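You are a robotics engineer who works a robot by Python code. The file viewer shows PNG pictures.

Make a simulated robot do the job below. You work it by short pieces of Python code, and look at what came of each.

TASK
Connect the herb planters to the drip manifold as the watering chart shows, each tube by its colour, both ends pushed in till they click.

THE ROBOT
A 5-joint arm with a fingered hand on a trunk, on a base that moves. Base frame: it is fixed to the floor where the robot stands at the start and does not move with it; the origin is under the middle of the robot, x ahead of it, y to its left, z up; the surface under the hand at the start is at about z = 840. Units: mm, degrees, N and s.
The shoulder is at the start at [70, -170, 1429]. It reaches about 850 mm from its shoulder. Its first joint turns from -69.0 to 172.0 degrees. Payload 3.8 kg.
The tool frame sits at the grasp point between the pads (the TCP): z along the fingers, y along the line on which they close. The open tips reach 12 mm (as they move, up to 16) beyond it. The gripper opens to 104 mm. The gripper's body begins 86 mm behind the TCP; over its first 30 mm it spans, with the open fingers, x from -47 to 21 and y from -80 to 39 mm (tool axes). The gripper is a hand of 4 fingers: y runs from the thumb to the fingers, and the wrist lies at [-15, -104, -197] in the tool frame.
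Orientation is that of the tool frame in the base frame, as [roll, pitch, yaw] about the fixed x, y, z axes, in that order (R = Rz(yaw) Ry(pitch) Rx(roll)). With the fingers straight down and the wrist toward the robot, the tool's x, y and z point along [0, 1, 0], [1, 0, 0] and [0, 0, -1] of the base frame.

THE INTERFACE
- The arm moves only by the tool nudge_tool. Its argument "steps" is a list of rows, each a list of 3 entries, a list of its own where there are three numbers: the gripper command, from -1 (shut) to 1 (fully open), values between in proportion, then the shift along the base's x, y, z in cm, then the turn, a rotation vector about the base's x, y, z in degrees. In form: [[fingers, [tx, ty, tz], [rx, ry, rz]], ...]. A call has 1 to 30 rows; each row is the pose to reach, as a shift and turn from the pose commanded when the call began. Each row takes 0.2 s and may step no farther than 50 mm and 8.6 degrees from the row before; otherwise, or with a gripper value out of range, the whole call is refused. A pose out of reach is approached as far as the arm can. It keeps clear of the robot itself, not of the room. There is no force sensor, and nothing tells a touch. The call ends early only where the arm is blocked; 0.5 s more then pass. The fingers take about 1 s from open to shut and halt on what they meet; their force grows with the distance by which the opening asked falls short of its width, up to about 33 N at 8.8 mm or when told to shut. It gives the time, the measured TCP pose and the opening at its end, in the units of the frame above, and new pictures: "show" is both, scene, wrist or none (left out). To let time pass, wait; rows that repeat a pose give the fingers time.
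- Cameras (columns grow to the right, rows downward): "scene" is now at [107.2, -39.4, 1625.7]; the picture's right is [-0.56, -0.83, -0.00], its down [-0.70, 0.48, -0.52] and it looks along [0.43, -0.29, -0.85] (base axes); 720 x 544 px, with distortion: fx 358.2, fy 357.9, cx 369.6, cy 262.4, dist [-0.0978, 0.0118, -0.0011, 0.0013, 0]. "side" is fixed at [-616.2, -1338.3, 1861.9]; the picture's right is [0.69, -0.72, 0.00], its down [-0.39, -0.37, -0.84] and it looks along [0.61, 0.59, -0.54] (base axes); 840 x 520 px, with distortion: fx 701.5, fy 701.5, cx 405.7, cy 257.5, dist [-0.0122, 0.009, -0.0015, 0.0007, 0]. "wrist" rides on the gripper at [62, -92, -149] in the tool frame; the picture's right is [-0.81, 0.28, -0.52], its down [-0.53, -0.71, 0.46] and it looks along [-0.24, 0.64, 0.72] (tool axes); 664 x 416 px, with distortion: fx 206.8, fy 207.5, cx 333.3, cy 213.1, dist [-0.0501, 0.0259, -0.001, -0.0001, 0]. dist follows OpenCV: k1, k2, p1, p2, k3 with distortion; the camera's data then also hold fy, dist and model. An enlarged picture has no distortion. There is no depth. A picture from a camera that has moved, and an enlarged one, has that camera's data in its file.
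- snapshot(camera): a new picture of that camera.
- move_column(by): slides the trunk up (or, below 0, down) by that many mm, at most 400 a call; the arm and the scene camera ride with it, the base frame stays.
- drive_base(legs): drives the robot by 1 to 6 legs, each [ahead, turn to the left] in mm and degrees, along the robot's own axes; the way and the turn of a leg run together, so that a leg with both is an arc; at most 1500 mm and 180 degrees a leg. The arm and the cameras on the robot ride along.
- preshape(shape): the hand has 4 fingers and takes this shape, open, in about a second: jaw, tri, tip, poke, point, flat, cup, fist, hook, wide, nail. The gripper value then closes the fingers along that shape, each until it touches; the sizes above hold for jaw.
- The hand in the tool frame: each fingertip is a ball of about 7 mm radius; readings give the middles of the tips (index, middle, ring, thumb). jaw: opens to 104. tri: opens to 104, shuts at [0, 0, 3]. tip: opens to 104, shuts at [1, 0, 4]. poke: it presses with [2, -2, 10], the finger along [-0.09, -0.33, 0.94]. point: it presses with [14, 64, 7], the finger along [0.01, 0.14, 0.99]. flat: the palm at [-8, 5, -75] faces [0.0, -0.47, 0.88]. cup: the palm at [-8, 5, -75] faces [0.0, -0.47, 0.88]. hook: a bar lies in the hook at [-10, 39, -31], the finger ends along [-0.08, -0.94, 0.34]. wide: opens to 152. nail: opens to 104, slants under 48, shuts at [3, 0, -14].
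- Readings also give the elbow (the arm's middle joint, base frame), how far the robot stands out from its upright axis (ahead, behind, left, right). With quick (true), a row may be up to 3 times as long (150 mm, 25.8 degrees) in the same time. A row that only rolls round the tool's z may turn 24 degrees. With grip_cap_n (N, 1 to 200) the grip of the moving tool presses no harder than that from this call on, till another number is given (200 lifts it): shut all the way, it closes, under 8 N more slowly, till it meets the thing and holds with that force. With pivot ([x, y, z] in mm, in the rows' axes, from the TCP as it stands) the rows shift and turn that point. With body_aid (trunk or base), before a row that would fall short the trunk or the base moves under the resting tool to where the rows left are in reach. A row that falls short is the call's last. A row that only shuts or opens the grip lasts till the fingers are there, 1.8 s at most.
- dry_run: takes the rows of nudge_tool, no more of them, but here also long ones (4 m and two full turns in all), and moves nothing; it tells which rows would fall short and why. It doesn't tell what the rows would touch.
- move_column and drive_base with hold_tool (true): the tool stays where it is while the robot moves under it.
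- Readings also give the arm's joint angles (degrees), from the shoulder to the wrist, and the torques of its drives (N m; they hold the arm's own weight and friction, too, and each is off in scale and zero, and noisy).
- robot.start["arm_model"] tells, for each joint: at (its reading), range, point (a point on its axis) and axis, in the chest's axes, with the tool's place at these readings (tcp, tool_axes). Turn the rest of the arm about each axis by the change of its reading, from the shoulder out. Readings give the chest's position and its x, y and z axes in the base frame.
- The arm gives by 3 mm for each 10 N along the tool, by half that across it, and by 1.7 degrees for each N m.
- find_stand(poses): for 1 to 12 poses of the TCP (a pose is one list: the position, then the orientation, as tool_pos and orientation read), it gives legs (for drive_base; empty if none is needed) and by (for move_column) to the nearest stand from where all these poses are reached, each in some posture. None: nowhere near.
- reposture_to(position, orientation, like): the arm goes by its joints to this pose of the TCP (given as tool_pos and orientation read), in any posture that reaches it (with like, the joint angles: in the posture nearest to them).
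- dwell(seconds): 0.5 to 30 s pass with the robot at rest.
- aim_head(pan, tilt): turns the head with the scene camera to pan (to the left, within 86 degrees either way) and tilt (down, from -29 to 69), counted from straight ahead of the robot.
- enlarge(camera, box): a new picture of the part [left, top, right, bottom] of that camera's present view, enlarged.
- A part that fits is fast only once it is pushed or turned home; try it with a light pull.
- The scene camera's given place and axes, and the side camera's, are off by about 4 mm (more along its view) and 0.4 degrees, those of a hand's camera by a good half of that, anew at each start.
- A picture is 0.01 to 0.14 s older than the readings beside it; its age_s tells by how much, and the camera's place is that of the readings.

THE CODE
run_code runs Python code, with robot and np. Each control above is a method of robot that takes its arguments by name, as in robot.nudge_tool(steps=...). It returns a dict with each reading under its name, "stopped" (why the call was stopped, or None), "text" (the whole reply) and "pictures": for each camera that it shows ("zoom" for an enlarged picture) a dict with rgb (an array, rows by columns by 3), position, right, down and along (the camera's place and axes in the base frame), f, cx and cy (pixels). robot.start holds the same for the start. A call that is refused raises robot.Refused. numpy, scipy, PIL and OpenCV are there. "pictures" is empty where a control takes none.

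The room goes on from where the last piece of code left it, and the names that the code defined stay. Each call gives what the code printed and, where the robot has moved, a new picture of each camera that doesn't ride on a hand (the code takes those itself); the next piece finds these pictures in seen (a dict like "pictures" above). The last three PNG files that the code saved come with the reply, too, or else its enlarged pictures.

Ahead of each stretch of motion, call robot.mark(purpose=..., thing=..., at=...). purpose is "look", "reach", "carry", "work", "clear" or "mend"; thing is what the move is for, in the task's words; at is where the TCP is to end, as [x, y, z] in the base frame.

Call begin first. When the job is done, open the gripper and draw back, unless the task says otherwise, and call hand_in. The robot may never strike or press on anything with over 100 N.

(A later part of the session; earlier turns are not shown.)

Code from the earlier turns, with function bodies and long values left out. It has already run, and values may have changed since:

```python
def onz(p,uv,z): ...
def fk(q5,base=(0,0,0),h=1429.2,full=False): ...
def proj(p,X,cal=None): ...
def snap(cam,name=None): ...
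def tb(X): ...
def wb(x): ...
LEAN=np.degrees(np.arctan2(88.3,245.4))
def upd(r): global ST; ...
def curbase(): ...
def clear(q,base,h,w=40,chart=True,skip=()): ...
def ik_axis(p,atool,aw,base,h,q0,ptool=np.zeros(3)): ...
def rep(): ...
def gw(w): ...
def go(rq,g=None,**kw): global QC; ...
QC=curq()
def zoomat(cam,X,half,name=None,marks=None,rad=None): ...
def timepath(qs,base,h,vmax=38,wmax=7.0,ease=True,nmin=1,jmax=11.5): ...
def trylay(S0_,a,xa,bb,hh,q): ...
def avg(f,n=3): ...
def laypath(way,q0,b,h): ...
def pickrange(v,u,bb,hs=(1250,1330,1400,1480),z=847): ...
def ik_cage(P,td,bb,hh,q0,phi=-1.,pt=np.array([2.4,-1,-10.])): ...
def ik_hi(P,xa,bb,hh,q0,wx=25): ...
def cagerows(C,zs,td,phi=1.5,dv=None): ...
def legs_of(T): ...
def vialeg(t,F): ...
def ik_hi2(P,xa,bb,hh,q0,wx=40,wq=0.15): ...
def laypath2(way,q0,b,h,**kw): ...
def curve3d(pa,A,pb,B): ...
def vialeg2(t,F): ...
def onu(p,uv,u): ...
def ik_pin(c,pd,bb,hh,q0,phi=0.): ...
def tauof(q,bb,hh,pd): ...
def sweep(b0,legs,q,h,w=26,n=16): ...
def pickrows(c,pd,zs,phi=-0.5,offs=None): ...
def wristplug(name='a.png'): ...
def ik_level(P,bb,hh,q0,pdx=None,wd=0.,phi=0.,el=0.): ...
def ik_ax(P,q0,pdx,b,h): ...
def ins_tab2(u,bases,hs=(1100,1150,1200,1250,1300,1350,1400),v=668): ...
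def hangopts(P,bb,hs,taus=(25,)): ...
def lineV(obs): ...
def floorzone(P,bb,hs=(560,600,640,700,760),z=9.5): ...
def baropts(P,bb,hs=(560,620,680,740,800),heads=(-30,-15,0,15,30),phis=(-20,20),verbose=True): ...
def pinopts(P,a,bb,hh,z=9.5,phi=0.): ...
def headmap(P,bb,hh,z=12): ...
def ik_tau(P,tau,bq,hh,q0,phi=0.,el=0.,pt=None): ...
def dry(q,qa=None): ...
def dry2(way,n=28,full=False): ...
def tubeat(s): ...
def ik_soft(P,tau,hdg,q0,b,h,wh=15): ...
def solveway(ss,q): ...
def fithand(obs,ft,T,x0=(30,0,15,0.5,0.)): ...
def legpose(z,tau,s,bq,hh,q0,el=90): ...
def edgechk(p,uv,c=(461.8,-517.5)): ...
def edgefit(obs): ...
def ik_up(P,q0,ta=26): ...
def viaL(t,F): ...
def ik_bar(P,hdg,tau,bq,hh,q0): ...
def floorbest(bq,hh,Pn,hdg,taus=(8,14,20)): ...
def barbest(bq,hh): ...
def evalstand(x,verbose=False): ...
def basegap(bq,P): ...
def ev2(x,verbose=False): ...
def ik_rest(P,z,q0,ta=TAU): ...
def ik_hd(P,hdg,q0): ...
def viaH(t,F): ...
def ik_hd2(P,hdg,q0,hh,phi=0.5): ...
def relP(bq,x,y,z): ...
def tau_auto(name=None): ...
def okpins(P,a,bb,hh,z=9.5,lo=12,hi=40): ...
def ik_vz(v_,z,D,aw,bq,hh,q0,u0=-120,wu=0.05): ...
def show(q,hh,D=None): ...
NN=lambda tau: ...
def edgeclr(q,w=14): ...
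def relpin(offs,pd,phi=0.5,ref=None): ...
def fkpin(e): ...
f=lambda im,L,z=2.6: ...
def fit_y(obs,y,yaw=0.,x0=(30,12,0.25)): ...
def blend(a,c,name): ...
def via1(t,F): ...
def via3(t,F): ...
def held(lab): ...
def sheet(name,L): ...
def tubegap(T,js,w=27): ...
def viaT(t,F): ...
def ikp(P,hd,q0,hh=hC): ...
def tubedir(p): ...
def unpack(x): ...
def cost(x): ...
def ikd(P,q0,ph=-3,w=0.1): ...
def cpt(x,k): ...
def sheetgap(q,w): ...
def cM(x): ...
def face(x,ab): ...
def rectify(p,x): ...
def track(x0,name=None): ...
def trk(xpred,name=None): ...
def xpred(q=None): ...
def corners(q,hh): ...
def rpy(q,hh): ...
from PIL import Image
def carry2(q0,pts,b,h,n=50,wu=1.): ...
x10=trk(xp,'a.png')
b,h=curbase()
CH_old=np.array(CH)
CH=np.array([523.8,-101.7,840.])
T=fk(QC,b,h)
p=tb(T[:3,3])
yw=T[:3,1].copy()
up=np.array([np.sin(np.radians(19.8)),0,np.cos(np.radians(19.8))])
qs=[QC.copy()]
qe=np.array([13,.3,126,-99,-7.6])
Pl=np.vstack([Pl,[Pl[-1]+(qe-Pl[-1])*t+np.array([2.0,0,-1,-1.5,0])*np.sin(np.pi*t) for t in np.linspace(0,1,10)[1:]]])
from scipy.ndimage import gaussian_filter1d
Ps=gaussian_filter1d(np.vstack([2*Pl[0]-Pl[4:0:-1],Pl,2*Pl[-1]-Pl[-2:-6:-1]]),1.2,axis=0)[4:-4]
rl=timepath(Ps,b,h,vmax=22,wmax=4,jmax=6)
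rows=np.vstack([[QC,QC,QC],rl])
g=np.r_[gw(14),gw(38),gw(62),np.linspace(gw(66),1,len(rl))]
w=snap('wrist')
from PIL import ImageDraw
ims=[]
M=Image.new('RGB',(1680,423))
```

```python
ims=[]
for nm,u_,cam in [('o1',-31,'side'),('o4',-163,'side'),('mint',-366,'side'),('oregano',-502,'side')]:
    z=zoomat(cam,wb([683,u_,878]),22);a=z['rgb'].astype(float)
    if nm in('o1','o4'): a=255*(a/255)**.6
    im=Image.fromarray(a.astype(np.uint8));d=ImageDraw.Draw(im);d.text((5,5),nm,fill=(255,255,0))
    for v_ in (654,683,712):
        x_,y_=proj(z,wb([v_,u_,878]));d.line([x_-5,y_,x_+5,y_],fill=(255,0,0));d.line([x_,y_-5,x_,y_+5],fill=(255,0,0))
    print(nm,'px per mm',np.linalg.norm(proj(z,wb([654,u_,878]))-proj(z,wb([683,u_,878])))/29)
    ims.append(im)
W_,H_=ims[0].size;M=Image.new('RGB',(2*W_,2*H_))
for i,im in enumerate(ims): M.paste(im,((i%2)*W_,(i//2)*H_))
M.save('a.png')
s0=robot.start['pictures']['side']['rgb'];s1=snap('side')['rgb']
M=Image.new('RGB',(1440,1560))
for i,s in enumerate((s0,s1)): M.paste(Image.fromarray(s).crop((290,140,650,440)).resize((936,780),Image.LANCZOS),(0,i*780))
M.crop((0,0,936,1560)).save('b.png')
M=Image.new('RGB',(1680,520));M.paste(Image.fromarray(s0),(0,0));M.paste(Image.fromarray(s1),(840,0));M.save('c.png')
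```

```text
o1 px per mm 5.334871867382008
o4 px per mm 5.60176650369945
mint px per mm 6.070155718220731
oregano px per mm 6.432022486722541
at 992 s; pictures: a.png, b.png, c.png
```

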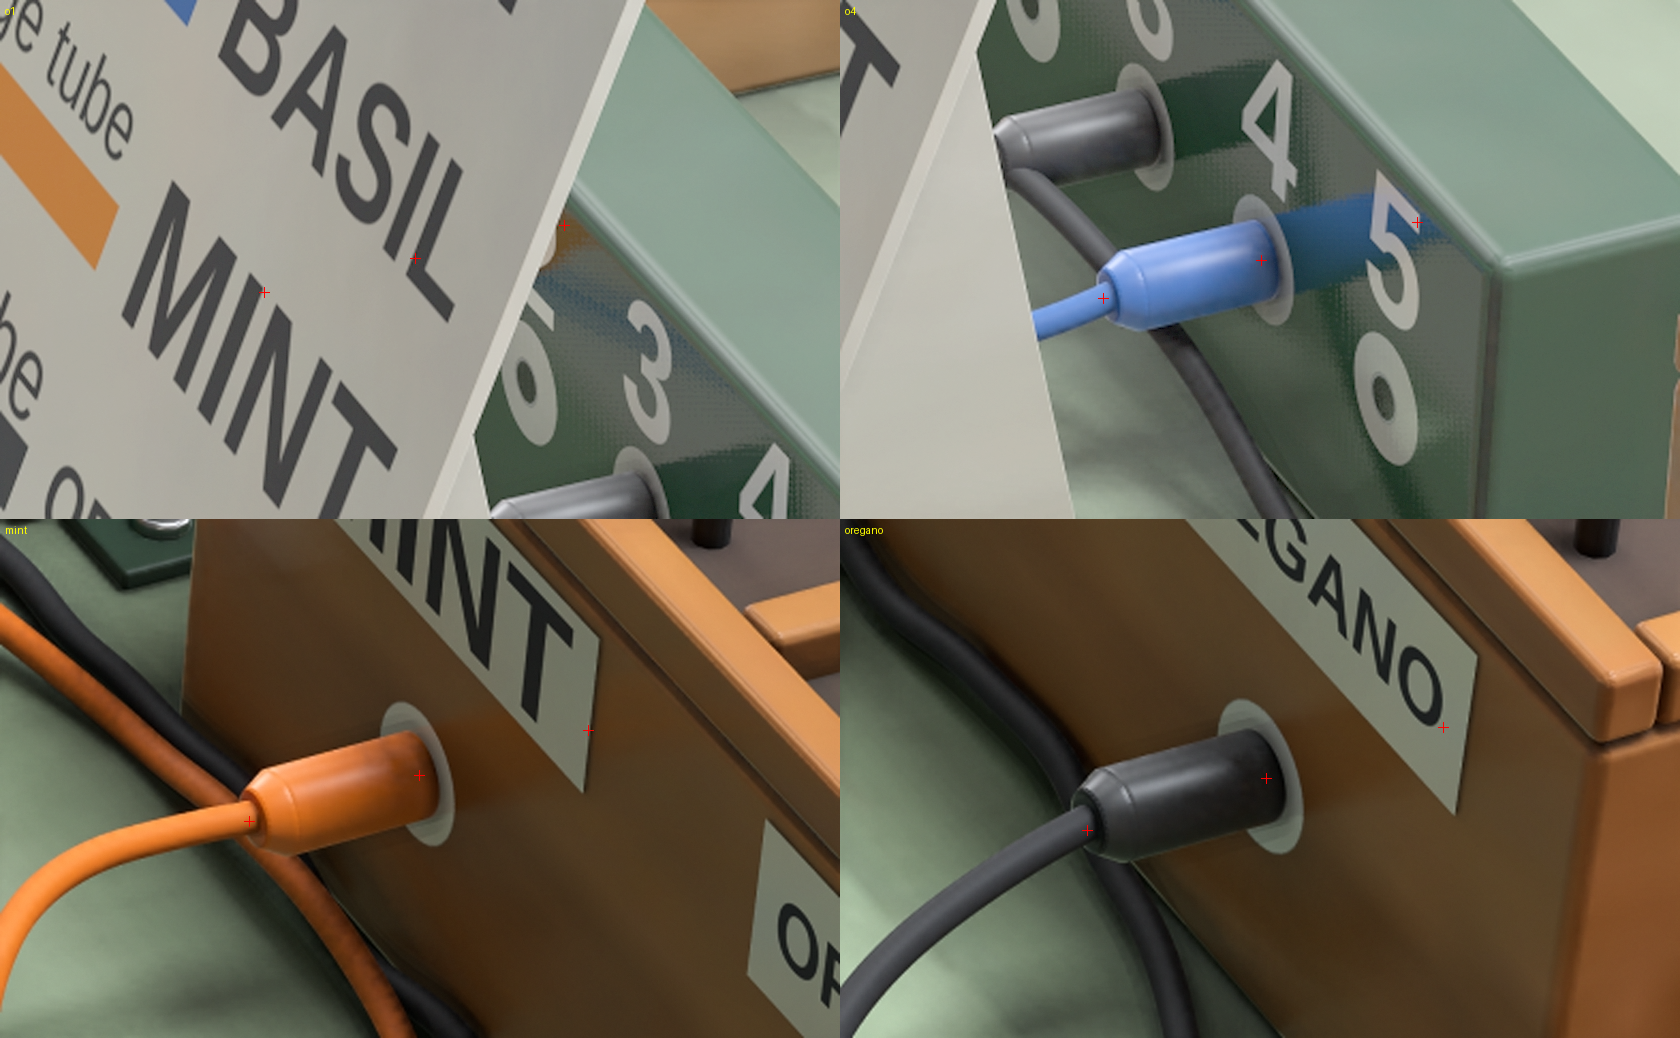

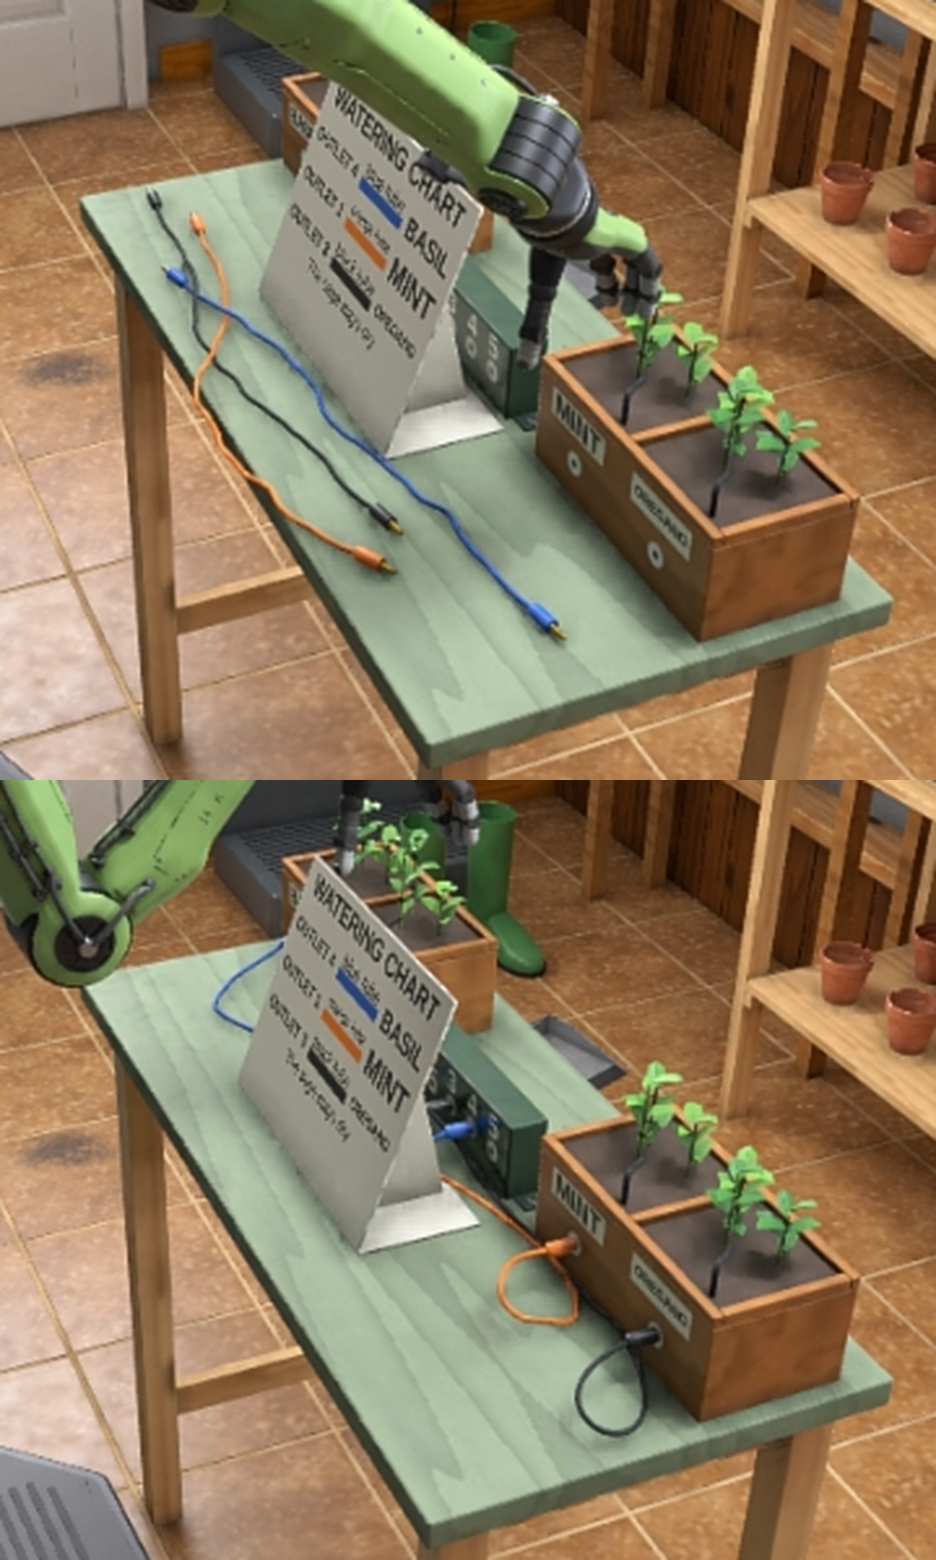

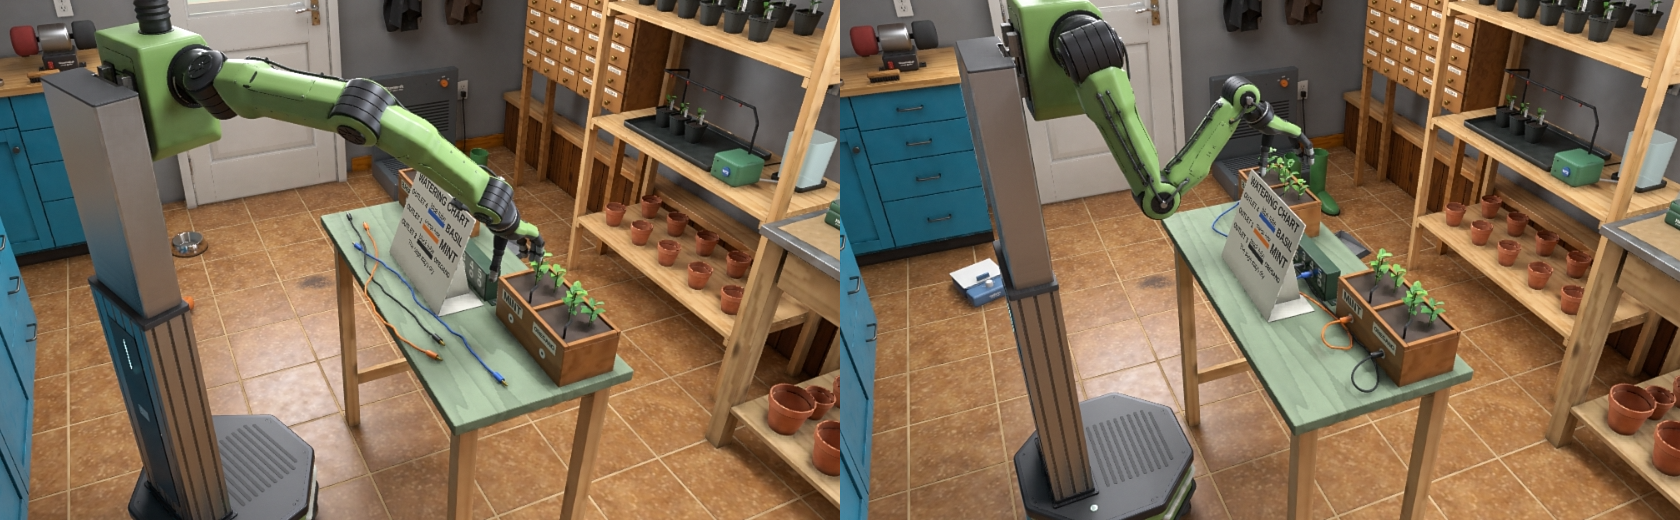

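```python
b,h=curbase();pt=tb(fk(QC,b,h)[:3,3])
robot.mark(purpose='clear',thing='watering chart',at=wb(pt+np.array([-180,-7,0])).round(0).tolist())
r=robot.drive_base(legs=[[-180,0]]);upd(r);rep();print(r['stopped'])
ps=snap('side')
for nm,a_,b_ in [('front right corner',(388,457),(361,471)),('rear right corner',(503,429),(480,445))]:
    A_=tb(onz(ps,(290+a_[0]/2.6,140+a_[1]/2.6),841));B_=tb(onz(ps,(290+b_[0]/2.6,140+b_[1]/2.6),841));print(nm,A_.round(0),B_.round(0),np.linalg.norm(A_-B_).round(1))
x12=trk(np.r_[x10[:3],0,0,x10[5]])
zoomat('side',wb([630,-250,880]),90,'b.png')
zoomat('scene',wb([630,-100,900]),190,'c.png')
```

```text
t 993.5 tcp(tab) [ 438.4 -108.5 1164.4] w 97.6 q [ 13.1   0.3 126.4 -99.5  -8.5] base(tab) [-65.3  35.2] th 2.28 h 1482.9 | fk err [-1.1  2.4 -1.6] [0.  0.3 0. ]
None
front right corner [ 556. -249.  841.] [ 524. -258.  841.] 33.2
rear right corner [ 674. -251.  841.] [ 643. -265.  841.] 34.7
n [354, 278, 39] rms 0.39 foot [ 518.9 -103.4  842. ] roll,pitch,yaw [ 0.1 -0.2 -0.8]
   corners {'BL': [521, 56, 844], 'BR': [517, -263, 844], 'KL': [645, 55, 845], 'KR': [640, -265, 845]}
   corrected foot [ 523.8 -102.7  840.1] [-0.  -0.3 -0.5]
at 997 s; pictures: scene, side, b.png, c.png
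```

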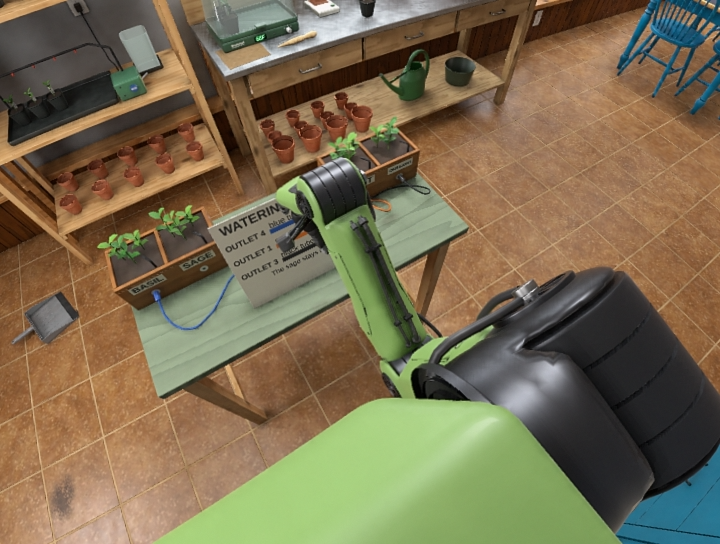

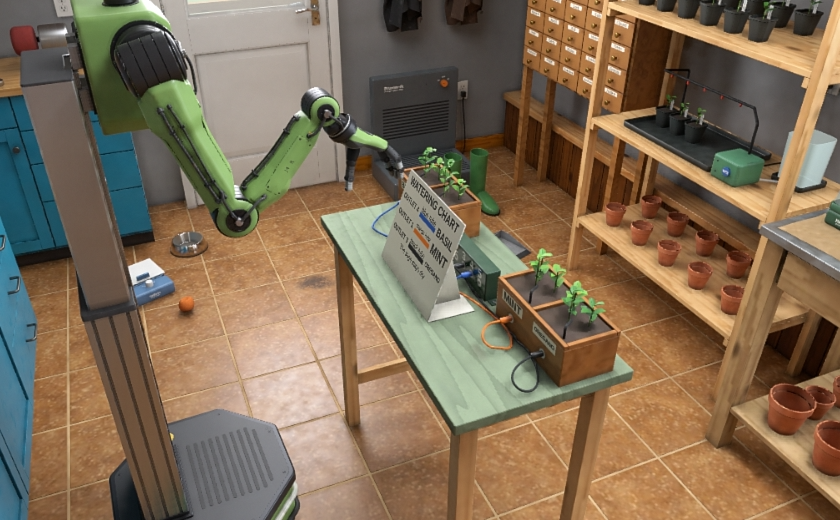

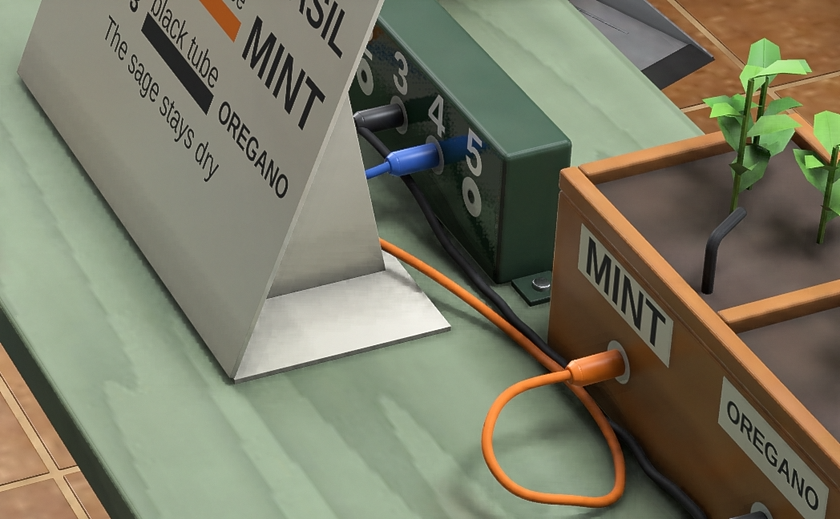

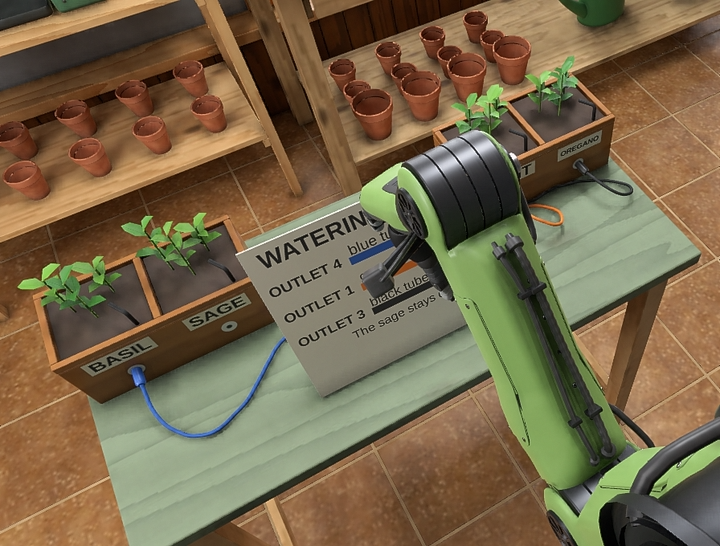

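Request:
hand_in()

```text
Handed in.
```

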